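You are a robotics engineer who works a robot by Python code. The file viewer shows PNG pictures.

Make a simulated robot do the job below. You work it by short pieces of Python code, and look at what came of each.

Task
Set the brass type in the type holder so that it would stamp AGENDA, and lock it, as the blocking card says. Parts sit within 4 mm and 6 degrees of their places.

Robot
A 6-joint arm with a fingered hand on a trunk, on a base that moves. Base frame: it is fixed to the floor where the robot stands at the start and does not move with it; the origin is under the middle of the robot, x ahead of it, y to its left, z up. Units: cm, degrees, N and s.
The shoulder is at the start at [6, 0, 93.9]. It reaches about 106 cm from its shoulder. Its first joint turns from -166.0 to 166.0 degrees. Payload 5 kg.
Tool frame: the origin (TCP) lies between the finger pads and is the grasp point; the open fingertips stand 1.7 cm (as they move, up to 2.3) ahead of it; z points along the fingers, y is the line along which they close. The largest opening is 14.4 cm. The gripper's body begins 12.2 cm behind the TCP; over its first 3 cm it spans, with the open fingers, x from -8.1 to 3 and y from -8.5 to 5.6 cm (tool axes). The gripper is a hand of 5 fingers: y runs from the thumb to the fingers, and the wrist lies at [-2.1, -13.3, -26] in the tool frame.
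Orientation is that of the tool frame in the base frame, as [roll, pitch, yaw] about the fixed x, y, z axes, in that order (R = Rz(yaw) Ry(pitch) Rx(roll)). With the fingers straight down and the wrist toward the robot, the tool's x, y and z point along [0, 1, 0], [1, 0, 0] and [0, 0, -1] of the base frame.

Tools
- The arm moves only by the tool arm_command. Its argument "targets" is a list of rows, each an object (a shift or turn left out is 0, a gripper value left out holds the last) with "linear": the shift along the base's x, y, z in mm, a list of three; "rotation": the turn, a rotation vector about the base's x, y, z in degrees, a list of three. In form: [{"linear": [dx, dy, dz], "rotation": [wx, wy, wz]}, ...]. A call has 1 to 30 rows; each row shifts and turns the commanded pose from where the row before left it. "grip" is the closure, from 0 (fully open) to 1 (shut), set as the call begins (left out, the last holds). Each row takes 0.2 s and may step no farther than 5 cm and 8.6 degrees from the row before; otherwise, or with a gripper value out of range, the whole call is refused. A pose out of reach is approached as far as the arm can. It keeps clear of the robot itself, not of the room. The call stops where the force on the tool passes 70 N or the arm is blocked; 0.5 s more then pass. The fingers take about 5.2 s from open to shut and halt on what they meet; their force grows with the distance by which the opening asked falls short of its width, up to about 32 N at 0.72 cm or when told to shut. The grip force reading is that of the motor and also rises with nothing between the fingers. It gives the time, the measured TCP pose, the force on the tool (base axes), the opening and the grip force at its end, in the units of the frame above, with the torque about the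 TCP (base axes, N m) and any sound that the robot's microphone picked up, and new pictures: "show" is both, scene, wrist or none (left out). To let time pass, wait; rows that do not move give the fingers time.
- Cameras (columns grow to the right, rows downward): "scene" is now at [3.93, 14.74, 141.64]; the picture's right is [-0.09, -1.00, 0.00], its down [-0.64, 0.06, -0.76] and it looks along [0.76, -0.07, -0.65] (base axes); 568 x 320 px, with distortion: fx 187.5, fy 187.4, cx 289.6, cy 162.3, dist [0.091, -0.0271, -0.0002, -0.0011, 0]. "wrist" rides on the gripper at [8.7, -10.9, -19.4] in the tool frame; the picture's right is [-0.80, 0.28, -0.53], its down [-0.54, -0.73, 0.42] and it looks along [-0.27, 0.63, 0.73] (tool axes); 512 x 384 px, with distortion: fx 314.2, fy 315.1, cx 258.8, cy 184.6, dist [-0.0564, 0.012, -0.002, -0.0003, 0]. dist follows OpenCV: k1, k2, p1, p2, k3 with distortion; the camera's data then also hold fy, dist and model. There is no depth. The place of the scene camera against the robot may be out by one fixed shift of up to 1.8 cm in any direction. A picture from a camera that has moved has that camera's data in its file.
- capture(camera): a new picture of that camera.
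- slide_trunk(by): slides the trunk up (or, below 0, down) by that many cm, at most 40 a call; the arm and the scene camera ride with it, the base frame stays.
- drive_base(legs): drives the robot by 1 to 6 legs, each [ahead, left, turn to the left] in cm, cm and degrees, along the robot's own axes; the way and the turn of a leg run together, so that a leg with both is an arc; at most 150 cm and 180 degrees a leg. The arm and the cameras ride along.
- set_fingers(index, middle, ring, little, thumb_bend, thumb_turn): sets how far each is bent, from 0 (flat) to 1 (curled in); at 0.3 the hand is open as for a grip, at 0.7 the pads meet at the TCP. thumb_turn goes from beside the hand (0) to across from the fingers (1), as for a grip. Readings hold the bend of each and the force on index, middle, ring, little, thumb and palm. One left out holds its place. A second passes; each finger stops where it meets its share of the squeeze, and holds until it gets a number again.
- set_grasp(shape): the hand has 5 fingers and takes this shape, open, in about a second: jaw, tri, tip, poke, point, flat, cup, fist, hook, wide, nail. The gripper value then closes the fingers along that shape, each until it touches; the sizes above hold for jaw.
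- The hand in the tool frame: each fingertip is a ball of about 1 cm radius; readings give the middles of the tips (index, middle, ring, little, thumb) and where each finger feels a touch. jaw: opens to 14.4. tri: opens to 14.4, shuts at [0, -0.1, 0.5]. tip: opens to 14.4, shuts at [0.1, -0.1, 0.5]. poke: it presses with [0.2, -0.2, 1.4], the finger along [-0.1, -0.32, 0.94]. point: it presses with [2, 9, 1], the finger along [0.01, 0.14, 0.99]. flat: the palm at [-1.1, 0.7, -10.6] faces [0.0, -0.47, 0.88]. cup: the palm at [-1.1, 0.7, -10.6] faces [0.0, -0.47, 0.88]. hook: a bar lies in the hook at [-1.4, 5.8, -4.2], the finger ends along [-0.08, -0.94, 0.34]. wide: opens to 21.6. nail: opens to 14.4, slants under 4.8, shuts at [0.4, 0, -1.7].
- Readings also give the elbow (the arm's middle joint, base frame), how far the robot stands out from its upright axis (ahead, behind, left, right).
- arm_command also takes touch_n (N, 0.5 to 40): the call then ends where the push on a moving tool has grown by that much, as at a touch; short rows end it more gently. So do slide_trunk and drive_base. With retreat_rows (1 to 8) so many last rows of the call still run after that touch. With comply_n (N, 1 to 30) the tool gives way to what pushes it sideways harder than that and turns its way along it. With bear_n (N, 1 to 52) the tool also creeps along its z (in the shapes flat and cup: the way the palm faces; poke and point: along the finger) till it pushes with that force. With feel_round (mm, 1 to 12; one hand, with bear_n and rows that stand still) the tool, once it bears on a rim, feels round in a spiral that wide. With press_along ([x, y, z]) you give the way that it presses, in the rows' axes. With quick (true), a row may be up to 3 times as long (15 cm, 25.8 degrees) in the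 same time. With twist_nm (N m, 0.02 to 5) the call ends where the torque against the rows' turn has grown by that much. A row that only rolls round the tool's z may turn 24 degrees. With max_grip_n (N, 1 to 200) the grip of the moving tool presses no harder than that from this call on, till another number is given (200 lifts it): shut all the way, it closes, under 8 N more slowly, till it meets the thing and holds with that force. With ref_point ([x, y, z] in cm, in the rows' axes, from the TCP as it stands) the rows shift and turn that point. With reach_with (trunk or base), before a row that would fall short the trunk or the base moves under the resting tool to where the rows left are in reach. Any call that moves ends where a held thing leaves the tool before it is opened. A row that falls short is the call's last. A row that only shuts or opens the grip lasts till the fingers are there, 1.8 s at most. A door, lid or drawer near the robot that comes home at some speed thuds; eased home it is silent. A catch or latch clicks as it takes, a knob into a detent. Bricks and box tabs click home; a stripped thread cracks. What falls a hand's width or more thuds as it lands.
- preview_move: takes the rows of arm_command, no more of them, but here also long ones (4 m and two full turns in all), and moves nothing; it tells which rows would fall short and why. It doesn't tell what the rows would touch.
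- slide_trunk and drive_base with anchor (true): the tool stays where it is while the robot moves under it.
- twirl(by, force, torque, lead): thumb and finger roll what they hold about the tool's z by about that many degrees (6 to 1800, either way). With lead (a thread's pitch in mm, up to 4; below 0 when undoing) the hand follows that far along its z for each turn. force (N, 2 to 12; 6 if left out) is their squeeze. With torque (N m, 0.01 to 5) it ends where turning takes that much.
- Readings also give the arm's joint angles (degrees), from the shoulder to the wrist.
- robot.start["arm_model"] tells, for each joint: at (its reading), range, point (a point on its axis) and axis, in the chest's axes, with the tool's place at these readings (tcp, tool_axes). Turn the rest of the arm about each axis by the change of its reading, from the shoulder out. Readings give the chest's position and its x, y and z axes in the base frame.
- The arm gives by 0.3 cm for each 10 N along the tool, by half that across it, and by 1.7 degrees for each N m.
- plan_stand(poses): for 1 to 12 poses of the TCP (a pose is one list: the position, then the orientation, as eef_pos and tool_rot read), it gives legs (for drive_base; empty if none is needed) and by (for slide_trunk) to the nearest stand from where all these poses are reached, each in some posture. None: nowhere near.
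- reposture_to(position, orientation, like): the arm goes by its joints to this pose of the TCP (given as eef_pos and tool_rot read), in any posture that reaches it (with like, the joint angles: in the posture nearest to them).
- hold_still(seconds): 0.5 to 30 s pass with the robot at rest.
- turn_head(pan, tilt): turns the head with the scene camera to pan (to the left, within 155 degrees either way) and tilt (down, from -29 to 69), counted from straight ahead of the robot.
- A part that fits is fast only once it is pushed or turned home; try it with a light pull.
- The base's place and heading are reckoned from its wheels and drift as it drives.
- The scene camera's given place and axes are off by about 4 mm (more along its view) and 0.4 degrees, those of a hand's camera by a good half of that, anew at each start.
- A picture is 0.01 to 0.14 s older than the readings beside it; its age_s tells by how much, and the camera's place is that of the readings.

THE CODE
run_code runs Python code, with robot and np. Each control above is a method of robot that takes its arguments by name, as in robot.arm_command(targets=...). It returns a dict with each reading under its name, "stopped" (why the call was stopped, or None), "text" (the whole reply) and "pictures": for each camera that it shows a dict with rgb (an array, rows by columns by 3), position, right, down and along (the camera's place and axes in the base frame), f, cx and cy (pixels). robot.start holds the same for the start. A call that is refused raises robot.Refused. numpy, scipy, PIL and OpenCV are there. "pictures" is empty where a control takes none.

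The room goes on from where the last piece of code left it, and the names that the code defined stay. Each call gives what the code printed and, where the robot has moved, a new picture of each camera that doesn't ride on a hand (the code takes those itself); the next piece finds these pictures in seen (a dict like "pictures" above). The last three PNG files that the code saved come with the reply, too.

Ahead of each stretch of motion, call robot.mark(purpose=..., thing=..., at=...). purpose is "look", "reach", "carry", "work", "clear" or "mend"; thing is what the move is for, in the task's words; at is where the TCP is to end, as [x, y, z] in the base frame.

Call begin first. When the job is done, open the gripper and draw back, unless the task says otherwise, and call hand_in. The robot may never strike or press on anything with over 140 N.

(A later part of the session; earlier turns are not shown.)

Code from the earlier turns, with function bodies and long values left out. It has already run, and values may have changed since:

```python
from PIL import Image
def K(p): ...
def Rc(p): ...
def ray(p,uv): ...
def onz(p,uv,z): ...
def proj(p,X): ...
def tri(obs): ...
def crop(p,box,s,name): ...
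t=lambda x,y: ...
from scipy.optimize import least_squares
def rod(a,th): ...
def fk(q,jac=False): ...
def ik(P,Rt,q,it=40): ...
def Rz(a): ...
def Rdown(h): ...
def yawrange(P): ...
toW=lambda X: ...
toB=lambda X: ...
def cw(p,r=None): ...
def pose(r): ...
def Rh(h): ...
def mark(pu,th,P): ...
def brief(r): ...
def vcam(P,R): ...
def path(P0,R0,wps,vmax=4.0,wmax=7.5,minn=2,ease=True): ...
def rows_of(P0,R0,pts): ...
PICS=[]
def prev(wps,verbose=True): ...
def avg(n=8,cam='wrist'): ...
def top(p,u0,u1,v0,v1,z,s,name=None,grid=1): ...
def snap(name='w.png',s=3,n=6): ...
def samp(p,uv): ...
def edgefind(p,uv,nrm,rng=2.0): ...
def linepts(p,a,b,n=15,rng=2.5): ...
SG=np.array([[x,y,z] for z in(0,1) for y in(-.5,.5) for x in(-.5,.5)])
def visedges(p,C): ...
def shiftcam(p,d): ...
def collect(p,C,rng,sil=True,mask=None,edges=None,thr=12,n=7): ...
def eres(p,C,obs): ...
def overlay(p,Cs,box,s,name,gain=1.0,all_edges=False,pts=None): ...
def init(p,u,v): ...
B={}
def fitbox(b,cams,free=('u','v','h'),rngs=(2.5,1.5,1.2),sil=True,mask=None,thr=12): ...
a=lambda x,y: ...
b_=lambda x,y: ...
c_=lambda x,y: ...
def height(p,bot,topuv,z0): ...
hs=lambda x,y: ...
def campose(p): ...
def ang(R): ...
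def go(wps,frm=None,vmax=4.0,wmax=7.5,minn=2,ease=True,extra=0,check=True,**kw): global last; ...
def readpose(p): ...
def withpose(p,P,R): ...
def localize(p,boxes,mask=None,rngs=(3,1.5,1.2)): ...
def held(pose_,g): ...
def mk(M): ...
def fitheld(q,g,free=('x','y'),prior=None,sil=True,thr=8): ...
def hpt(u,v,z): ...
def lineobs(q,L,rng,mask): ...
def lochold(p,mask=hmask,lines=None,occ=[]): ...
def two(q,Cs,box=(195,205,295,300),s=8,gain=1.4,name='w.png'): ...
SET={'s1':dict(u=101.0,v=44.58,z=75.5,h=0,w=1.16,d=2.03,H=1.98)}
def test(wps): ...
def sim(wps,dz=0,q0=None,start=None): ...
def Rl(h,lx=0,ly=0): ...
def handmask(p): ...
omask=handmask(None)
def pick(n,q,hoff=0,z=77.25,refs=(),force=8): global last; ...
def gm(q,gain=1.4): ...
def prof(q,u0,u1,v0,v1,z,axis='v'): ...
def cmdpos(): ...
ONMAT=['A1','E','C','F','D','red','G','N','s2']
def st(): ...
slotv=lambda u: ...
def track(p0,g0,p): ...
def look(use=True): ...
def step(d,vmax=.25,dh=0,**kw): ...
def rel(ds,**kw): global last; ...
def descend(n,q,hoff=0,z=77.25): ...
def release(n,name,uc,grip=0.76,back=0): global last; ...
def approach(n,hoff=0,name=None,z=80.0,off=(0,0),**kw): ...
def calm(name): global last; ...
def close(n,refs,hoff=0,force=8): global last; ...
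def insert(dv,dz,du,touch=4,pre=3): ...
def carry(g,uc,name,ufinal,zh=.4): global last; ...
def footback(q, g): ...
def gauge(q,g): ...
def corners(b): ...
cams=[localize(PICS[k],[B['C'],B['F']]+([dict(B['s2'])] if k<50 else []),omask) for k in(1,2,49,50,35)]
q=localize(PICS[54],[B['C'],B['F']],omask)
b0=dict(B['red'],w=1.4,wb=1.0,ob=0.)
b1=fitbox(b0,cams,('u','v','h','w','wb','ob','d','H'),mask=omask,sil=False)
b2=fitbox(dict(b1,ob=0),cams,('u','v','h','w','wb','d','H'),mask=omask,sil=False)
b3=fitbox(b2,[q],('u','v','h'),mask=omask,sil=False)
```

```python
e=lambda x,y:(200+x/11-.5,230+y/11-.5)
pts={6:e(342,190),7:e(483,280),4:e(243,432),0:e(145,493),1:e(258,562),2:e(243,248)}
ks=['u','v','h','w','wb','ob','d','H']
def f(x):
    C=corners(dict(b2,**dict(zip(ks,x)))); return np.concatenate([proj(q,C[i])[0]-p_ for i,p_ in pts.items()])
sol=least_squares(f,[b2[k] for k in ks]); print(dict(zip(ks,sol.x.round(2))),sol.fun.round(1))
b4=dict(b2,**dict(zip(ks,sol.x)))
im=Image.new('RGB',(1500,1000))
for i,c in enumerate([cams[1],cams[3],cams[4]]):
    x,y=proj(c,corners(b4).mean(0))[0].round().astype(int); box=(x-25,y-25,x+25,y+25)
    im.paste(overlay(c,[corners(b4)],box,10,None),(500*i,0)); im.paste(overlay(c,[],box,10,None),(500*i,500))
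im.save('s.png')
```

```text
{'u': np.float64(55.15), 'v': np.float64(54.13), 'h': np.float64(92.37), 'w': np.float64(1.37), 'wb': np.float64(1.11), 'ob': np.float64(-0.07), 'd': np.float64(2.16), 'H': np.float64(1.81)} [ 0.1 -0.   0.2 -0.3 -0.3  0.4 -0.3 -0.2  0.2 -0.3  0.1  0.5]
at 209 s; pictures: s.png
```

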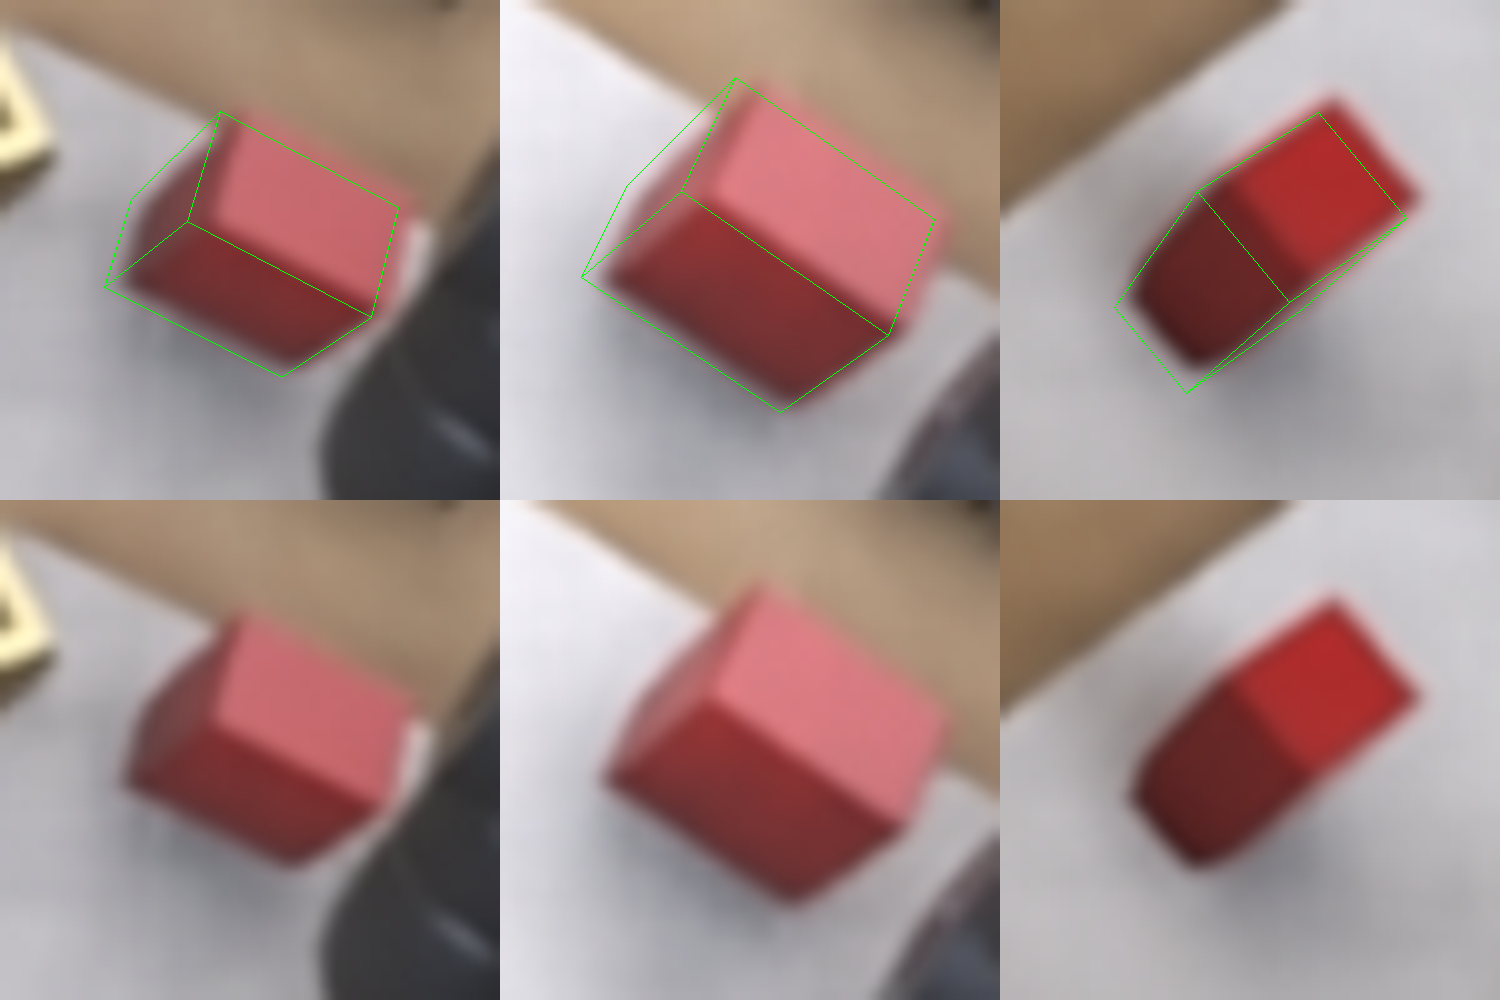

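```python
B['red']=dict(b2,u=55.25,v=54.08,h=93.3)
descend('red',q,z=77.12)
q,G0=close('red',('C','F')); P0g=PICS[-1]
_held=held
def held(pose_,g):
    b=_held(pose_,g)
    if 'wb' in g: b['wb']=g['wb']
    return b
G0=fitheld(q,dict(G0,wb=1.07,x=0.,h=0.),('x','y','h'),sil=False)
two(q,[corners(held(q['pose'],G0))],name='s.png')
```

```text
t 210.7 P [55.17 54.18 77.03] h,tilt [93.5   0.01 -0.2 ] F [-0.81 -0.    0.6 ] w 3.9 gf 0.0 ff [0.0, 0.0, 0.1, 0.0, 0.1, 0.0] stop None
   tips [-0.02, 2.95, 0.57] [-0.03, -3.01, 0.35] q [-11.2, 23.5, 0.0, 95.6, 21.8, 73.1, -122.6] {"joints allow a turn about the tool's z of": [50.0, -50.0]}
t 212.6 P [55.2  54.17 77.01] h,tilt [93.5   0.11 -0.19] F [-0.29  0.3  -0.6 ] w 1.5 gf 8.1 ff [7.6, 0.1, 0.0, 0.1, 7.7, 0.1] stop None
   tips [0.09, 1.7, 0.67] [-0.01, -2.14, 0.48] q [-11.2, 23.4, 0.0, 95.7, 21.8, 73.0, -122.6] {'mean force': [0.09, 0.04, 0.14], 'touch': [[0.05, 0.89, 0.59], None, None, None, [-0.07, -1.11, 0.4]], "joints allow a turn about the tool's z of": [50.0, -50.0]}
212.6 1.5 8.1 [[0.09, 1.7, 0.67], [-1.19, -0.55, -7.8], [-3.43, -0.94, -8.91], [-5.1, -0.89, -9.66], [-0.01, -2.14, 0.48]] [-0.1, 0.4, -0.6] [0.65, 0.98, 1.0, 1.0, 0.65, 1.0]
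pic 55
loc [55.19 54.16 77.12] [93.09  0.1  -0.2 ] corr [-0.06 -0.07  0.1   0.    0.04 -0.47]
held {'x': -0.02, 'y': 0.16, 'zb': 2.12, 'w': 1.38, 'd': 2.08, 'H': 2.04, 'h': 1.07} res 0.1 16
held {'x': 0.14, 'y': 0.08, 'zb': 2.12, 'w': 1.38, 'd': 2.08, 'H': 2.04, 'h': 1.74, 'wb': 1.07} res 0.2 28
at 213 s; pictures: scene, s.png
```

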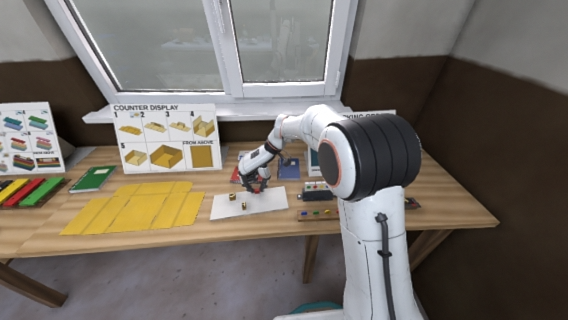

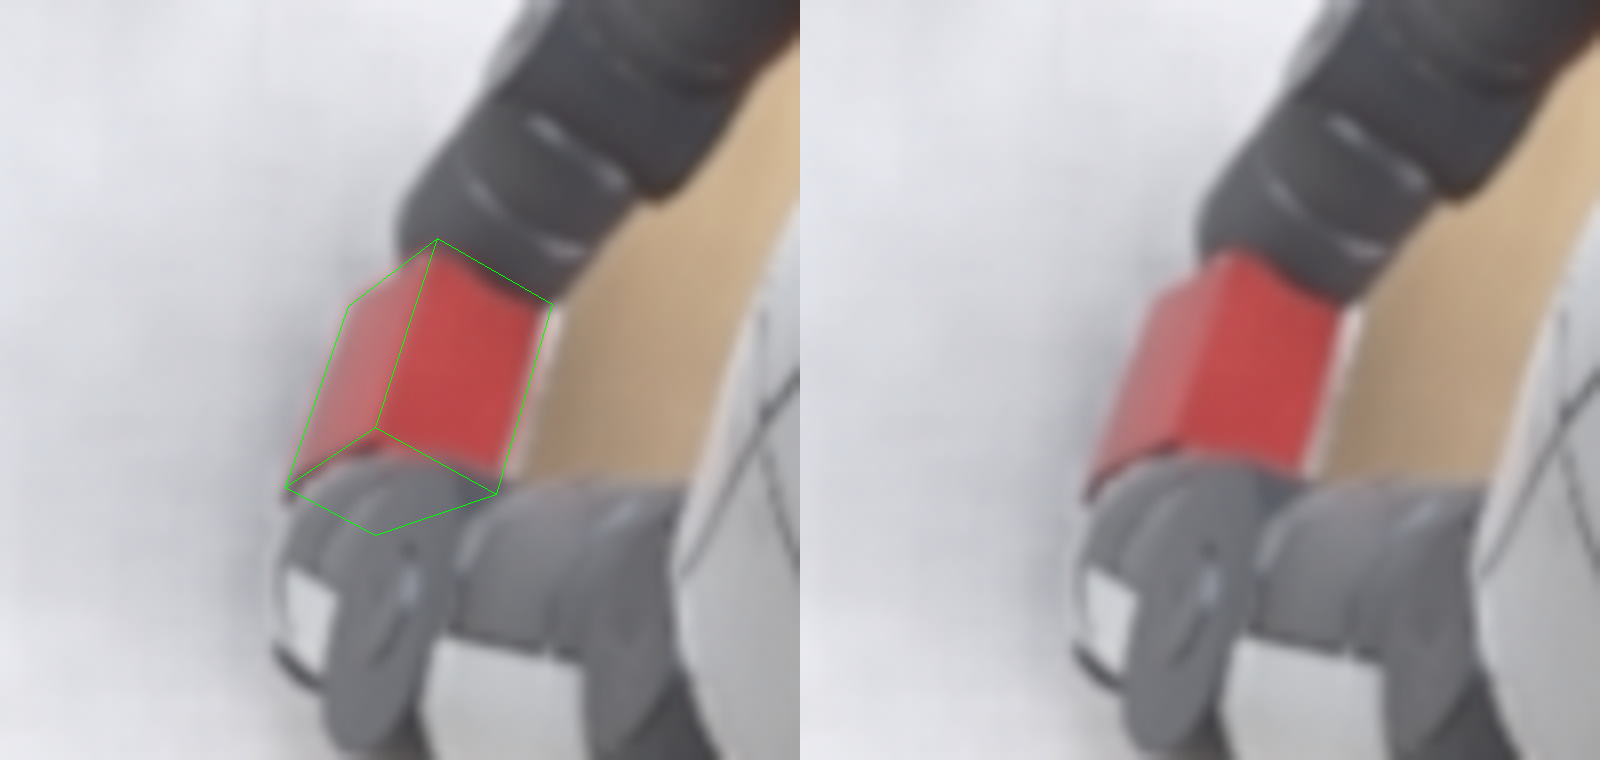

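```python
G0.update(x=.1,y=-.05,zb=2.05,H=1.85,h=1.2,d=2.05)
carry(G0,114.62,'red wedge',114.62,zh=1.2); ONMAT.remove('red')
q,g=look(False); g2=gauge(q,G0)
```

```text
t 218.3 P [114.69  44.59  79.85] h,tilt [-0.8  0.2  0.2] F [-0.72  0.05 -0.3 ] w 1.27 gf 8.1 ff [8.2, 0.1, 0.0, 0.0, 8.1, 0.1] stop None
   tips [0.09, 1.7, 0.67] [-0.01, -1.98, 0.46] q [53.4, 7.9, 0.0, 112.5, 30.5, 50.5, -93.1] {'touch': [[0.12, 1.03, 0.61], None, None, None, [0.04, -1.01, 0.52]], "joints allow a turn about the tool's z of": [30.0, -80.0]}
target [114.72  44.52  79.93]
pic 56
loc [114.62  44.67  79.96] [-0.78 -0.85  0.53] corr [-0.05  0.12  0.05 -1.04  0.38  0.05] n 82 res 0.22
cmd [114.68  44.53  79.87] read [114.67  44.55  79.9 ]
foot u 113.96 115.04 dv 0.09 z 77.91 h [ 0.42 -0.85  0.53]
held {'x': 0.13, 'y': 0.16, 'zb': 2.05, 'w': 1.38, 'd': 2.05, 'H': 1.85, 'h': 1.2, 'wb': 1.07} res 0.36 19
back edge dy [ 0.05  0.05 -0.   -0.03  0.02 -0.07 -0.05 -0.02 -0.03] [19. 19. 19. 20. 20. 18. 25. 31. 32.]
foot [[113.94, 43.78, 77.92], [115.01, 43.79, 77.91], [113.93, 45.83, 77.89], [115.0, 45.84, 77.88]]
slot [(43.25, 6), (43.42, 22), (43.78, 13), (45.98, 11)] foot front [(43.27, 12), (43.44, 17), (44.02, 3)]
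at 218 s; pictures: scene, w.png, c.png, s.png
```

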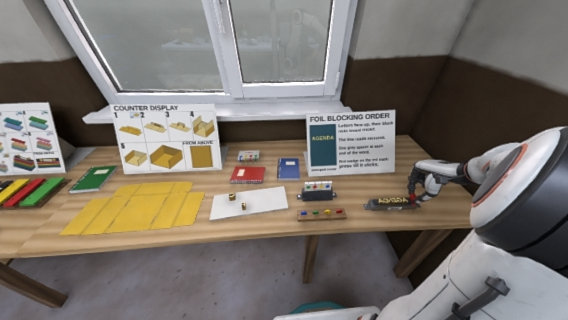

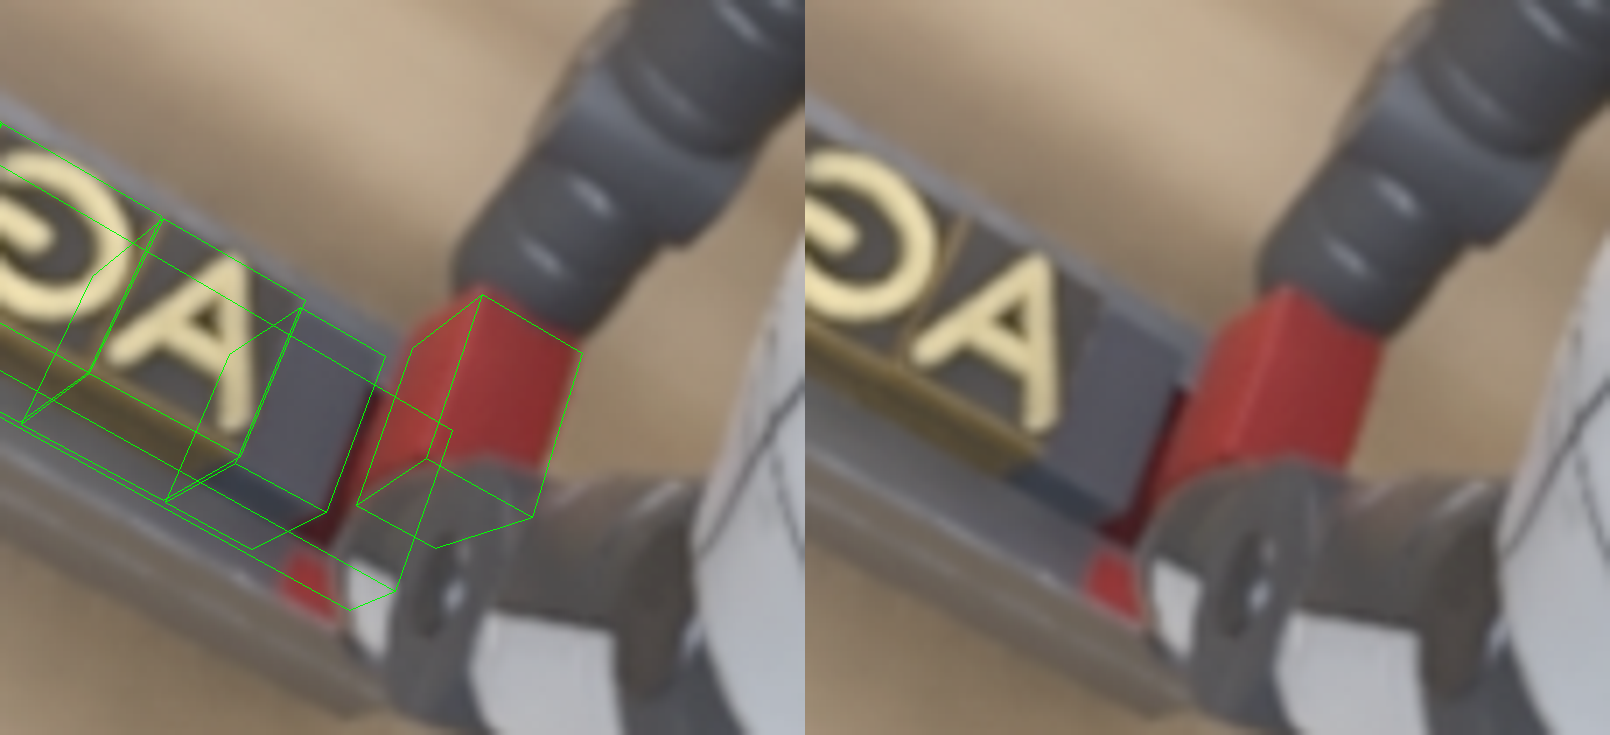

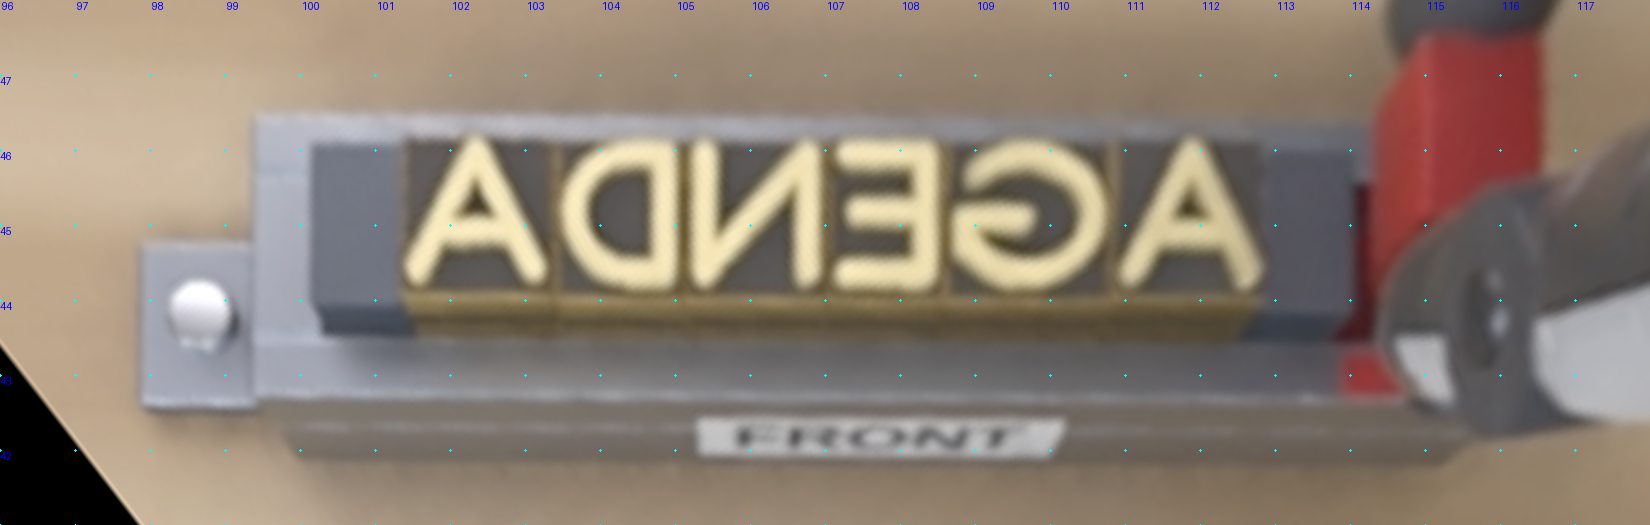

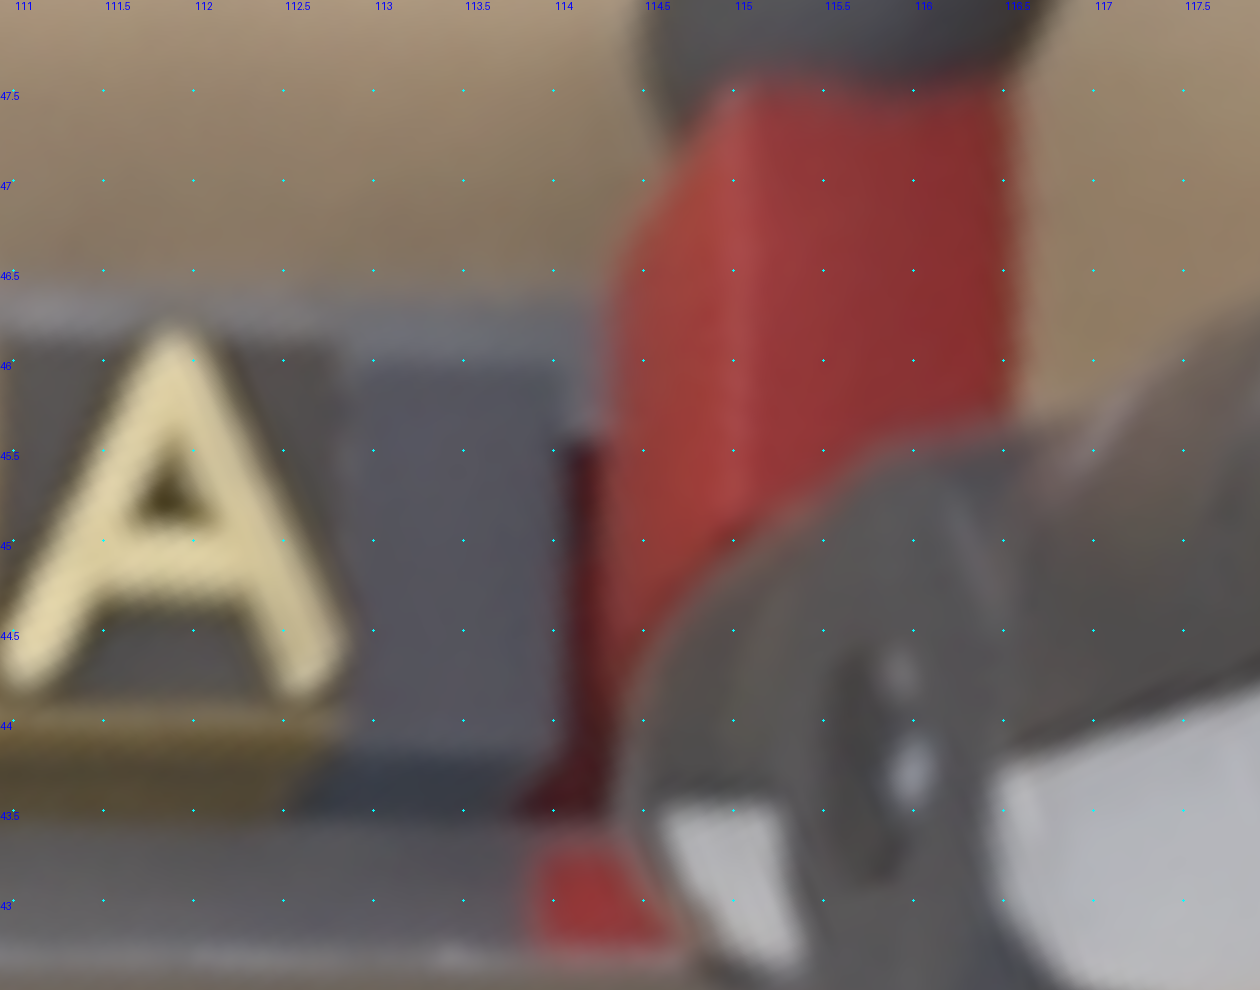

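```python
G0.update(x=.12,y=.07)
rel([[.04,-.12,-.15],[.02,-.07,-.25],[0,0,-.25],[0,0,-.18],[0,0,-.08],[0,0,-.03]],touch_n=3)
q,g=look(False); g2=gauge(q,G0)
```

```text
t 219.9 P [114.81  44.09  78.92] h,tilt [-0.8  0.3  0.2] F [ 0.82 -0.22  0.5 ] w 1.28 gf 8.4 ff [8.3, 0.0, 0.0, 0.1, 8.4, 0.0] stop None
   tips [0.09, 1.7, 0.67] [0.19, -1.98, 0.54] q [53.7, 8.6, 0.0, 113.2, 31.8, 49.6, -94.5] {'touch': [[0.25, 0.98, 0.59], None, None, None, [0.11, -1.05, 0.52]], "joints allow a turn about the tool's z of": [20.0, -80.0]}
pic 57
loc [114.79  44.42  79.1 ] [-0.72 -0.57  0.49] corr [-0.02  0.19  0.14 -0.88  0.32  0.12] n 80 res 0.17
cmd [114.78  44.35  78.96] read [114.81  44.22  78.96]
foot u 114.11 115.2 dv -0.03 z 77.05 h [ 0.48 -0.57  0.49]
held {'x': 0.24, 'y': 0.02, 'zb': 2.05, 'w': 1.38, 'd': 2.05, 'H': 1.85, 'h': 1.2, 'wb': 1.07} res 0.28 31
back edge dy [-0.05 -0.    0.02  0.02  0.02 -0.02 -0.05 -0.09 -0.09] [18. 19. 21. 21. 20. 18. 17. 19. 23.]
foot [[114.0, 43.39, 77.07], [115.07, 43.4, 77.06], [113.99, 45.44, 77.05], [115.06, 45.45, 77.04]]
slot [(43.16, 4), (43.46, 24), (43.69, 14), (43.84, 14), (46.06, 10)] foot front [(43.63, 3), (43.78, 4)]
at 220 s; pictures: scene, w.png, c.png, s.png
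```

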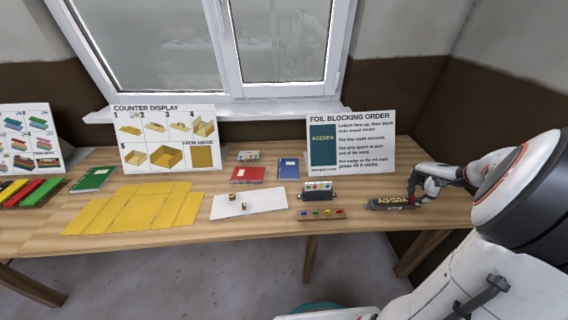

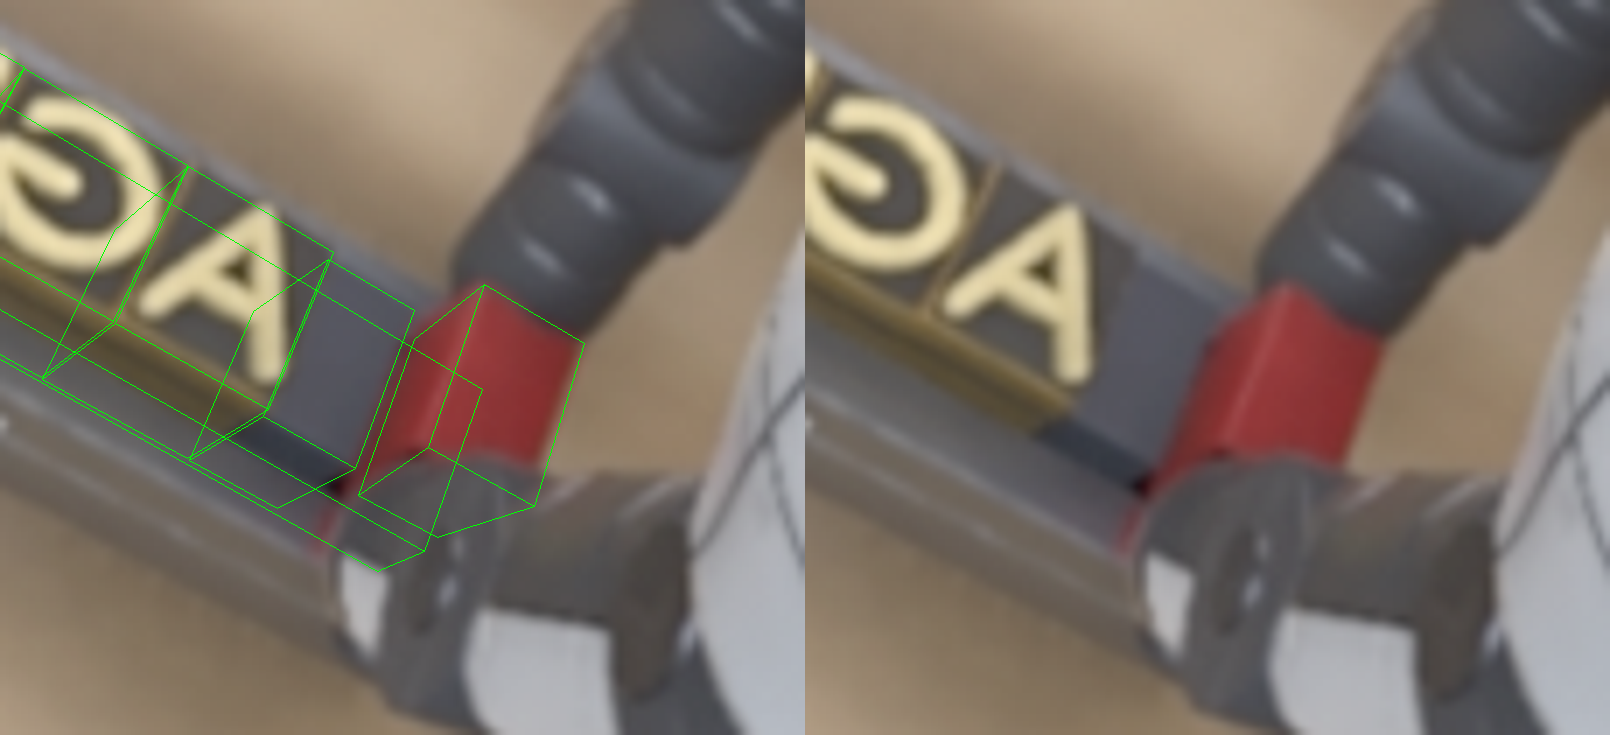

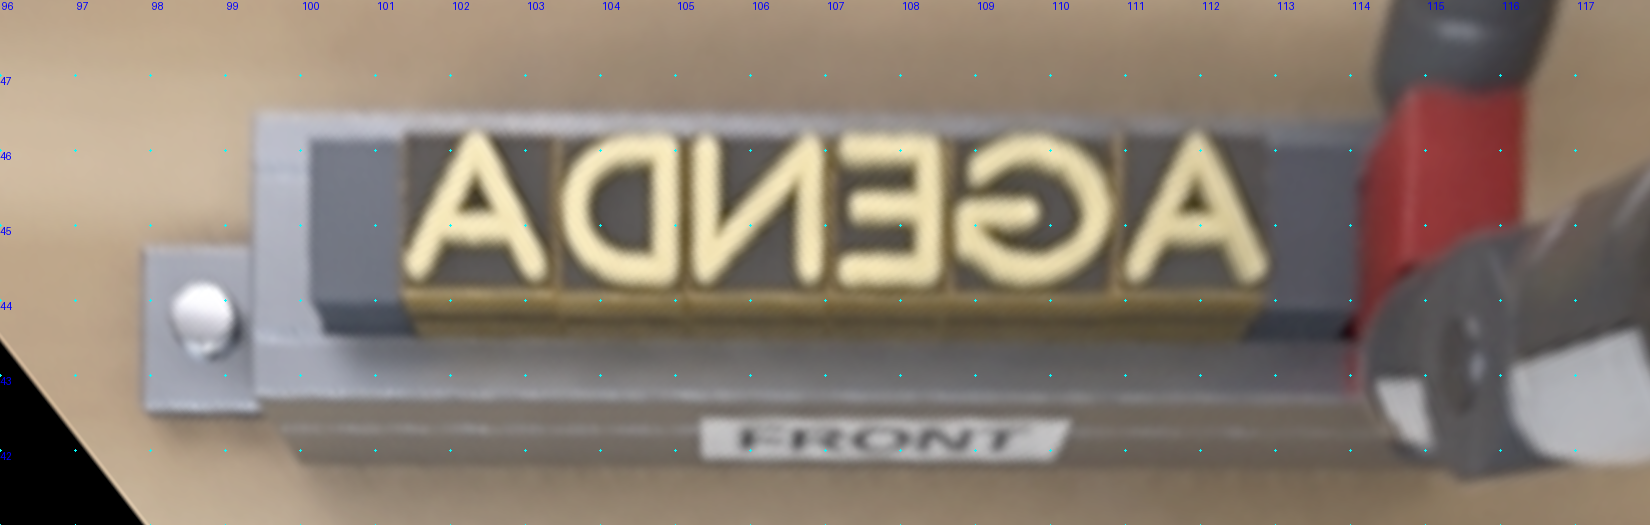

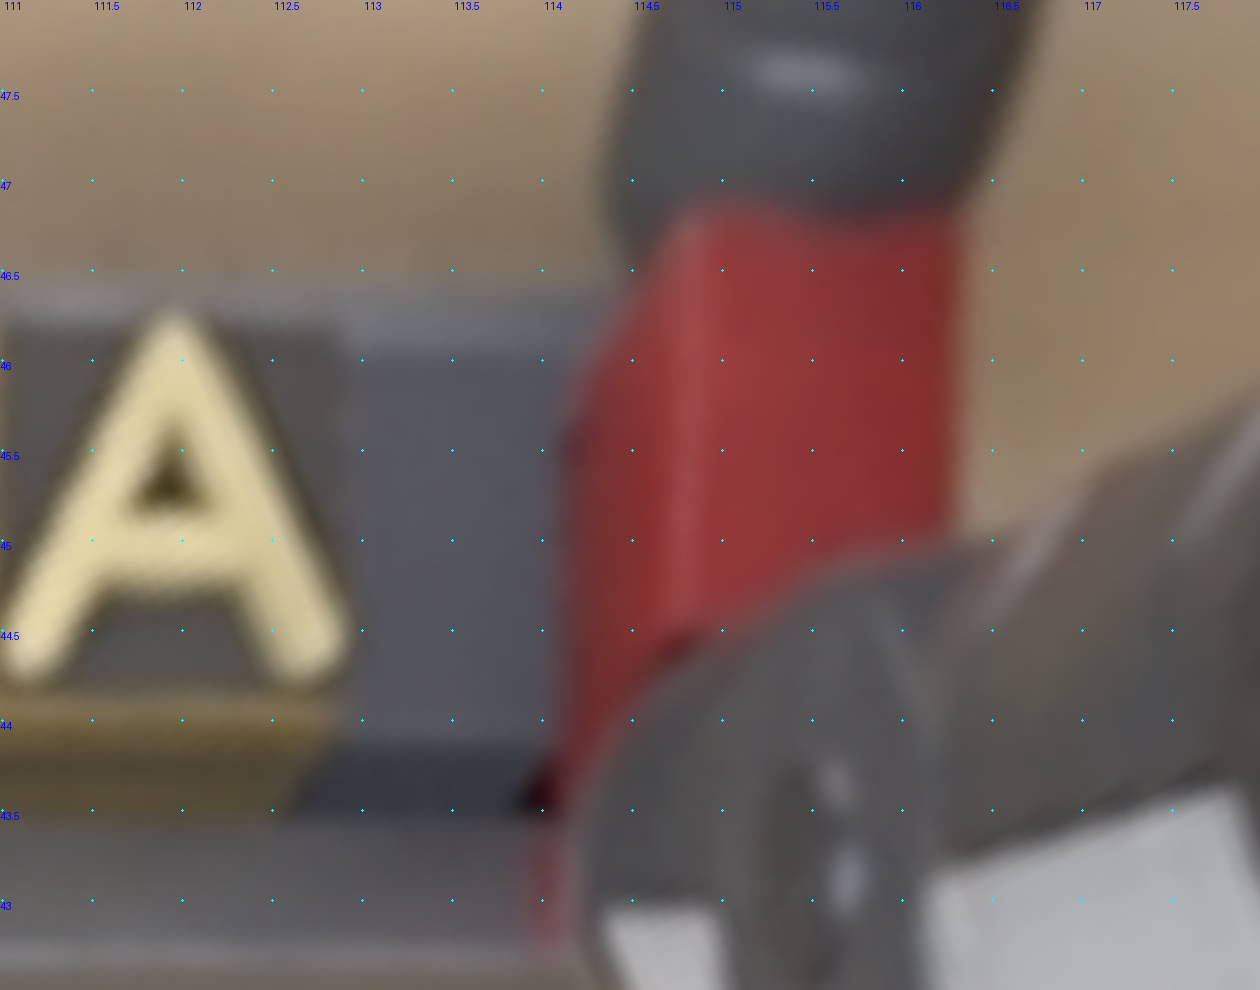

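```python
insert(0,.70,0,pre=1)
q,g=look(False); st(); top(gm(q),111,118,42.5,48,76.68,180,'s.png',grid=.5)
```

```text
t 222.1 P [114.76  44.48  78.22] h,tilt [-0.8  0.3  0.2] F [0.13 2.38 1.3 ] w 1.39 gf 7.7 ff [10.2, 0.0, 0.0, 0.0, 7.1, 0.1] stop None
   tips [0.09, 1.7, 0.67] [0.16, -1.95, 0.39] q [53.7, 9.3, 0.0, 113.5, 33.1, 48.8, -95.5] {'mean force': [0.73, 2.04, 1.33], 'touch': [[0.09, 1.03, 0.82], None, None, None, [0.05, -1.13, 0.44]], "joints allow a turn about the tool's z of": [20.0, -80.0]}
pic 58
loc [114.8   44.57  78.22] [-0.71 -0.27  0.55] corr [ 0.01  0.07  0.06 -0.62  0.34  0.11] n 81 res 0.24
cmd [114.82  44.34  78.23] read [114.79  44.5   78.16]
foot u 114.12 115.21 dv 0.13 z 76.18 h [ 0.49 -0.27  0.55]
222.1 1.39 7.7 [[0.09, 1.7, 0.67], [-1.19, -0.32, -8.3], [-3.58, -0.64, -9.33], [-5.15, -0.77, -10.05], [0.16, -1.95, 0.39]] [1.3, 2.0, 1.3] [0.65, 1.0, 1.0, 1.0, 0.65, 1.0]
at 222 s; pictures: scene, w.png, c.png, s.png
```

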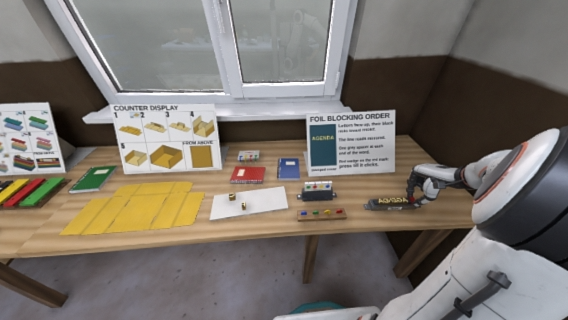

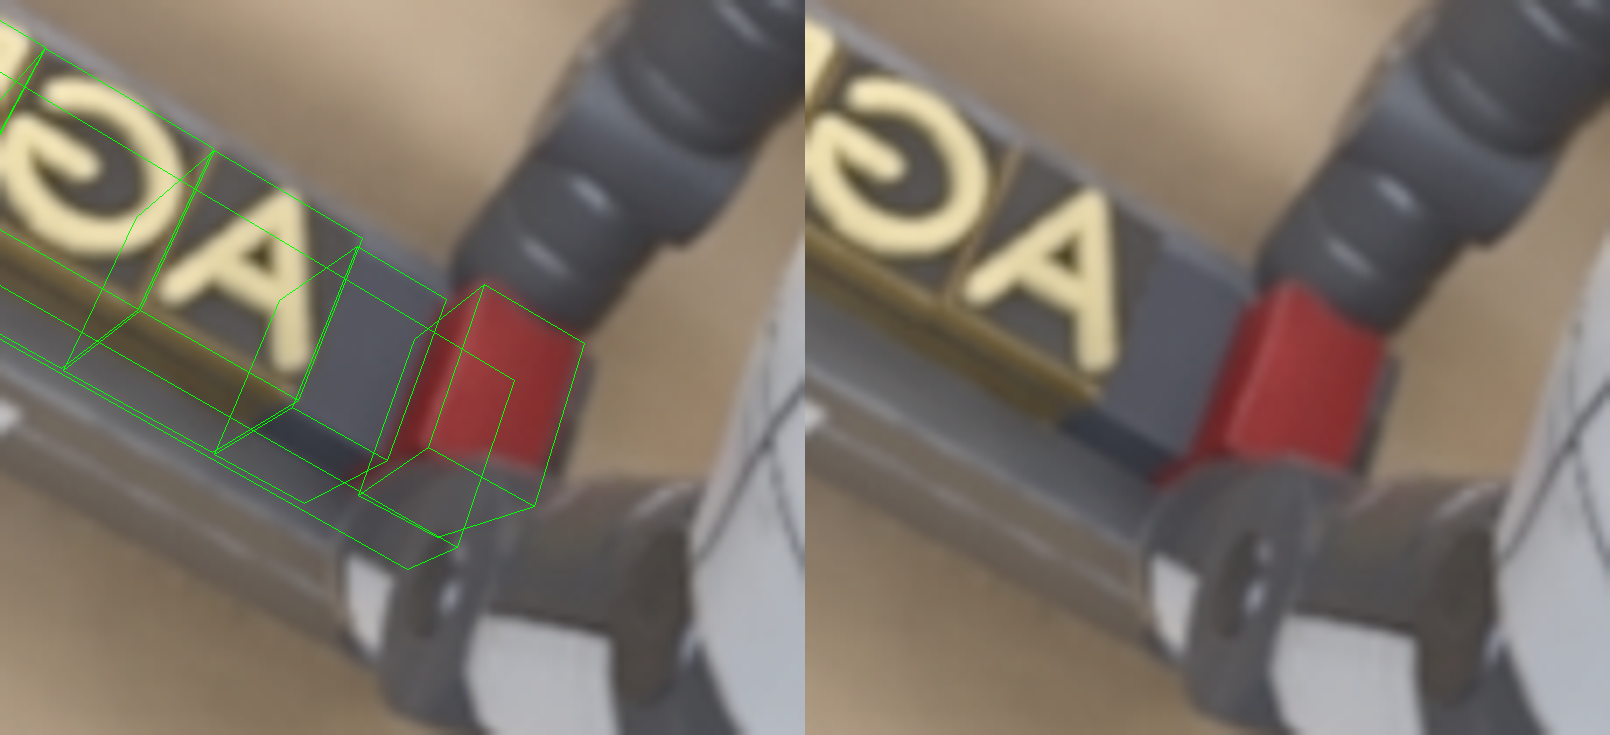

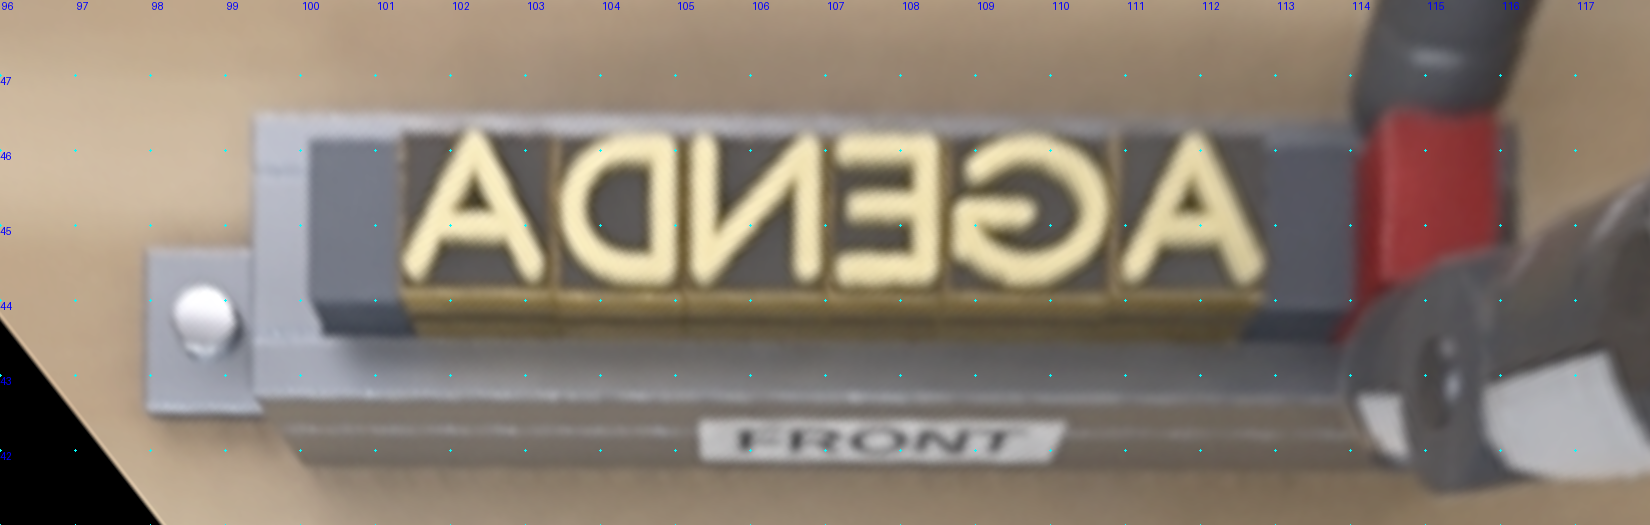

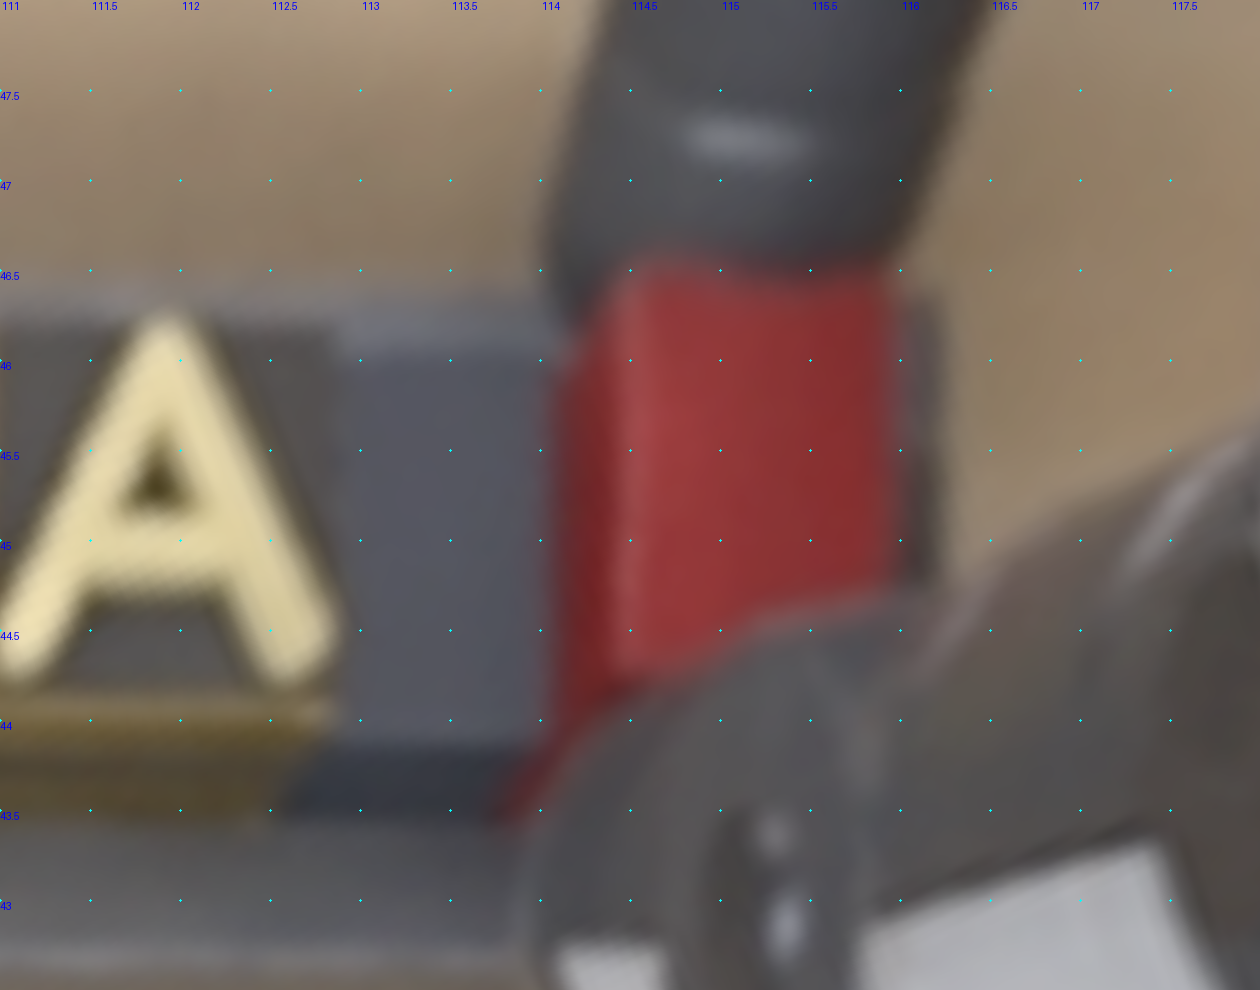

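```python
q=release('red','red wedge',114.54,0.735); st()
top(gm(q),110,117,42.5,47,77.53,200,'s.png',grid=.5)
two(q,[corners(SET['s2']),corners(dict(SET['red'],H=1.85))],(195,205,295,300))
```

```text
t 223.8 P [114.99  44.38  78.23] h,tilt [-1.   0.1  0.2] F [ 0.86  1.31 -0.2 ] w 3.7 gf 0.1 ff [0.0, 0.1, 0.0, 0.1, 0.0, 0.0] stop None
   tips [-0.03, 3.01, 0.6] [0.06, -2.96, 0.45] q [53.7, 9.3, 0.0, 113.5, 32.9, 48.7, -95.4] {'mean force': [0.33, 0.4, 0.25], "joints allow a turn about the tool's z of": [20.0, -80.0]}
pic 59
loc [114.83  44.44  78.21] [-0.81 -0.11  0.6 ] corr [-0.08  0.03  0.07 -0.29  0.38  0.11] n 83 res 0.31
223.8 3.7 0.1 [[-0.03, 3.01, 0.6], [-1.25, -0.6, -6.81], [-3.68, -0.87, -8.02], [-5.19, -1.02, -9.13], [0.06, -2.96, 0.45]] [1.4, 0.7, -0.2] [0.58, 0.93, 0.96, 0.98, 0.6, 1.0]
at 224 s; pictures: scene, c.png, s.png, w.png
```

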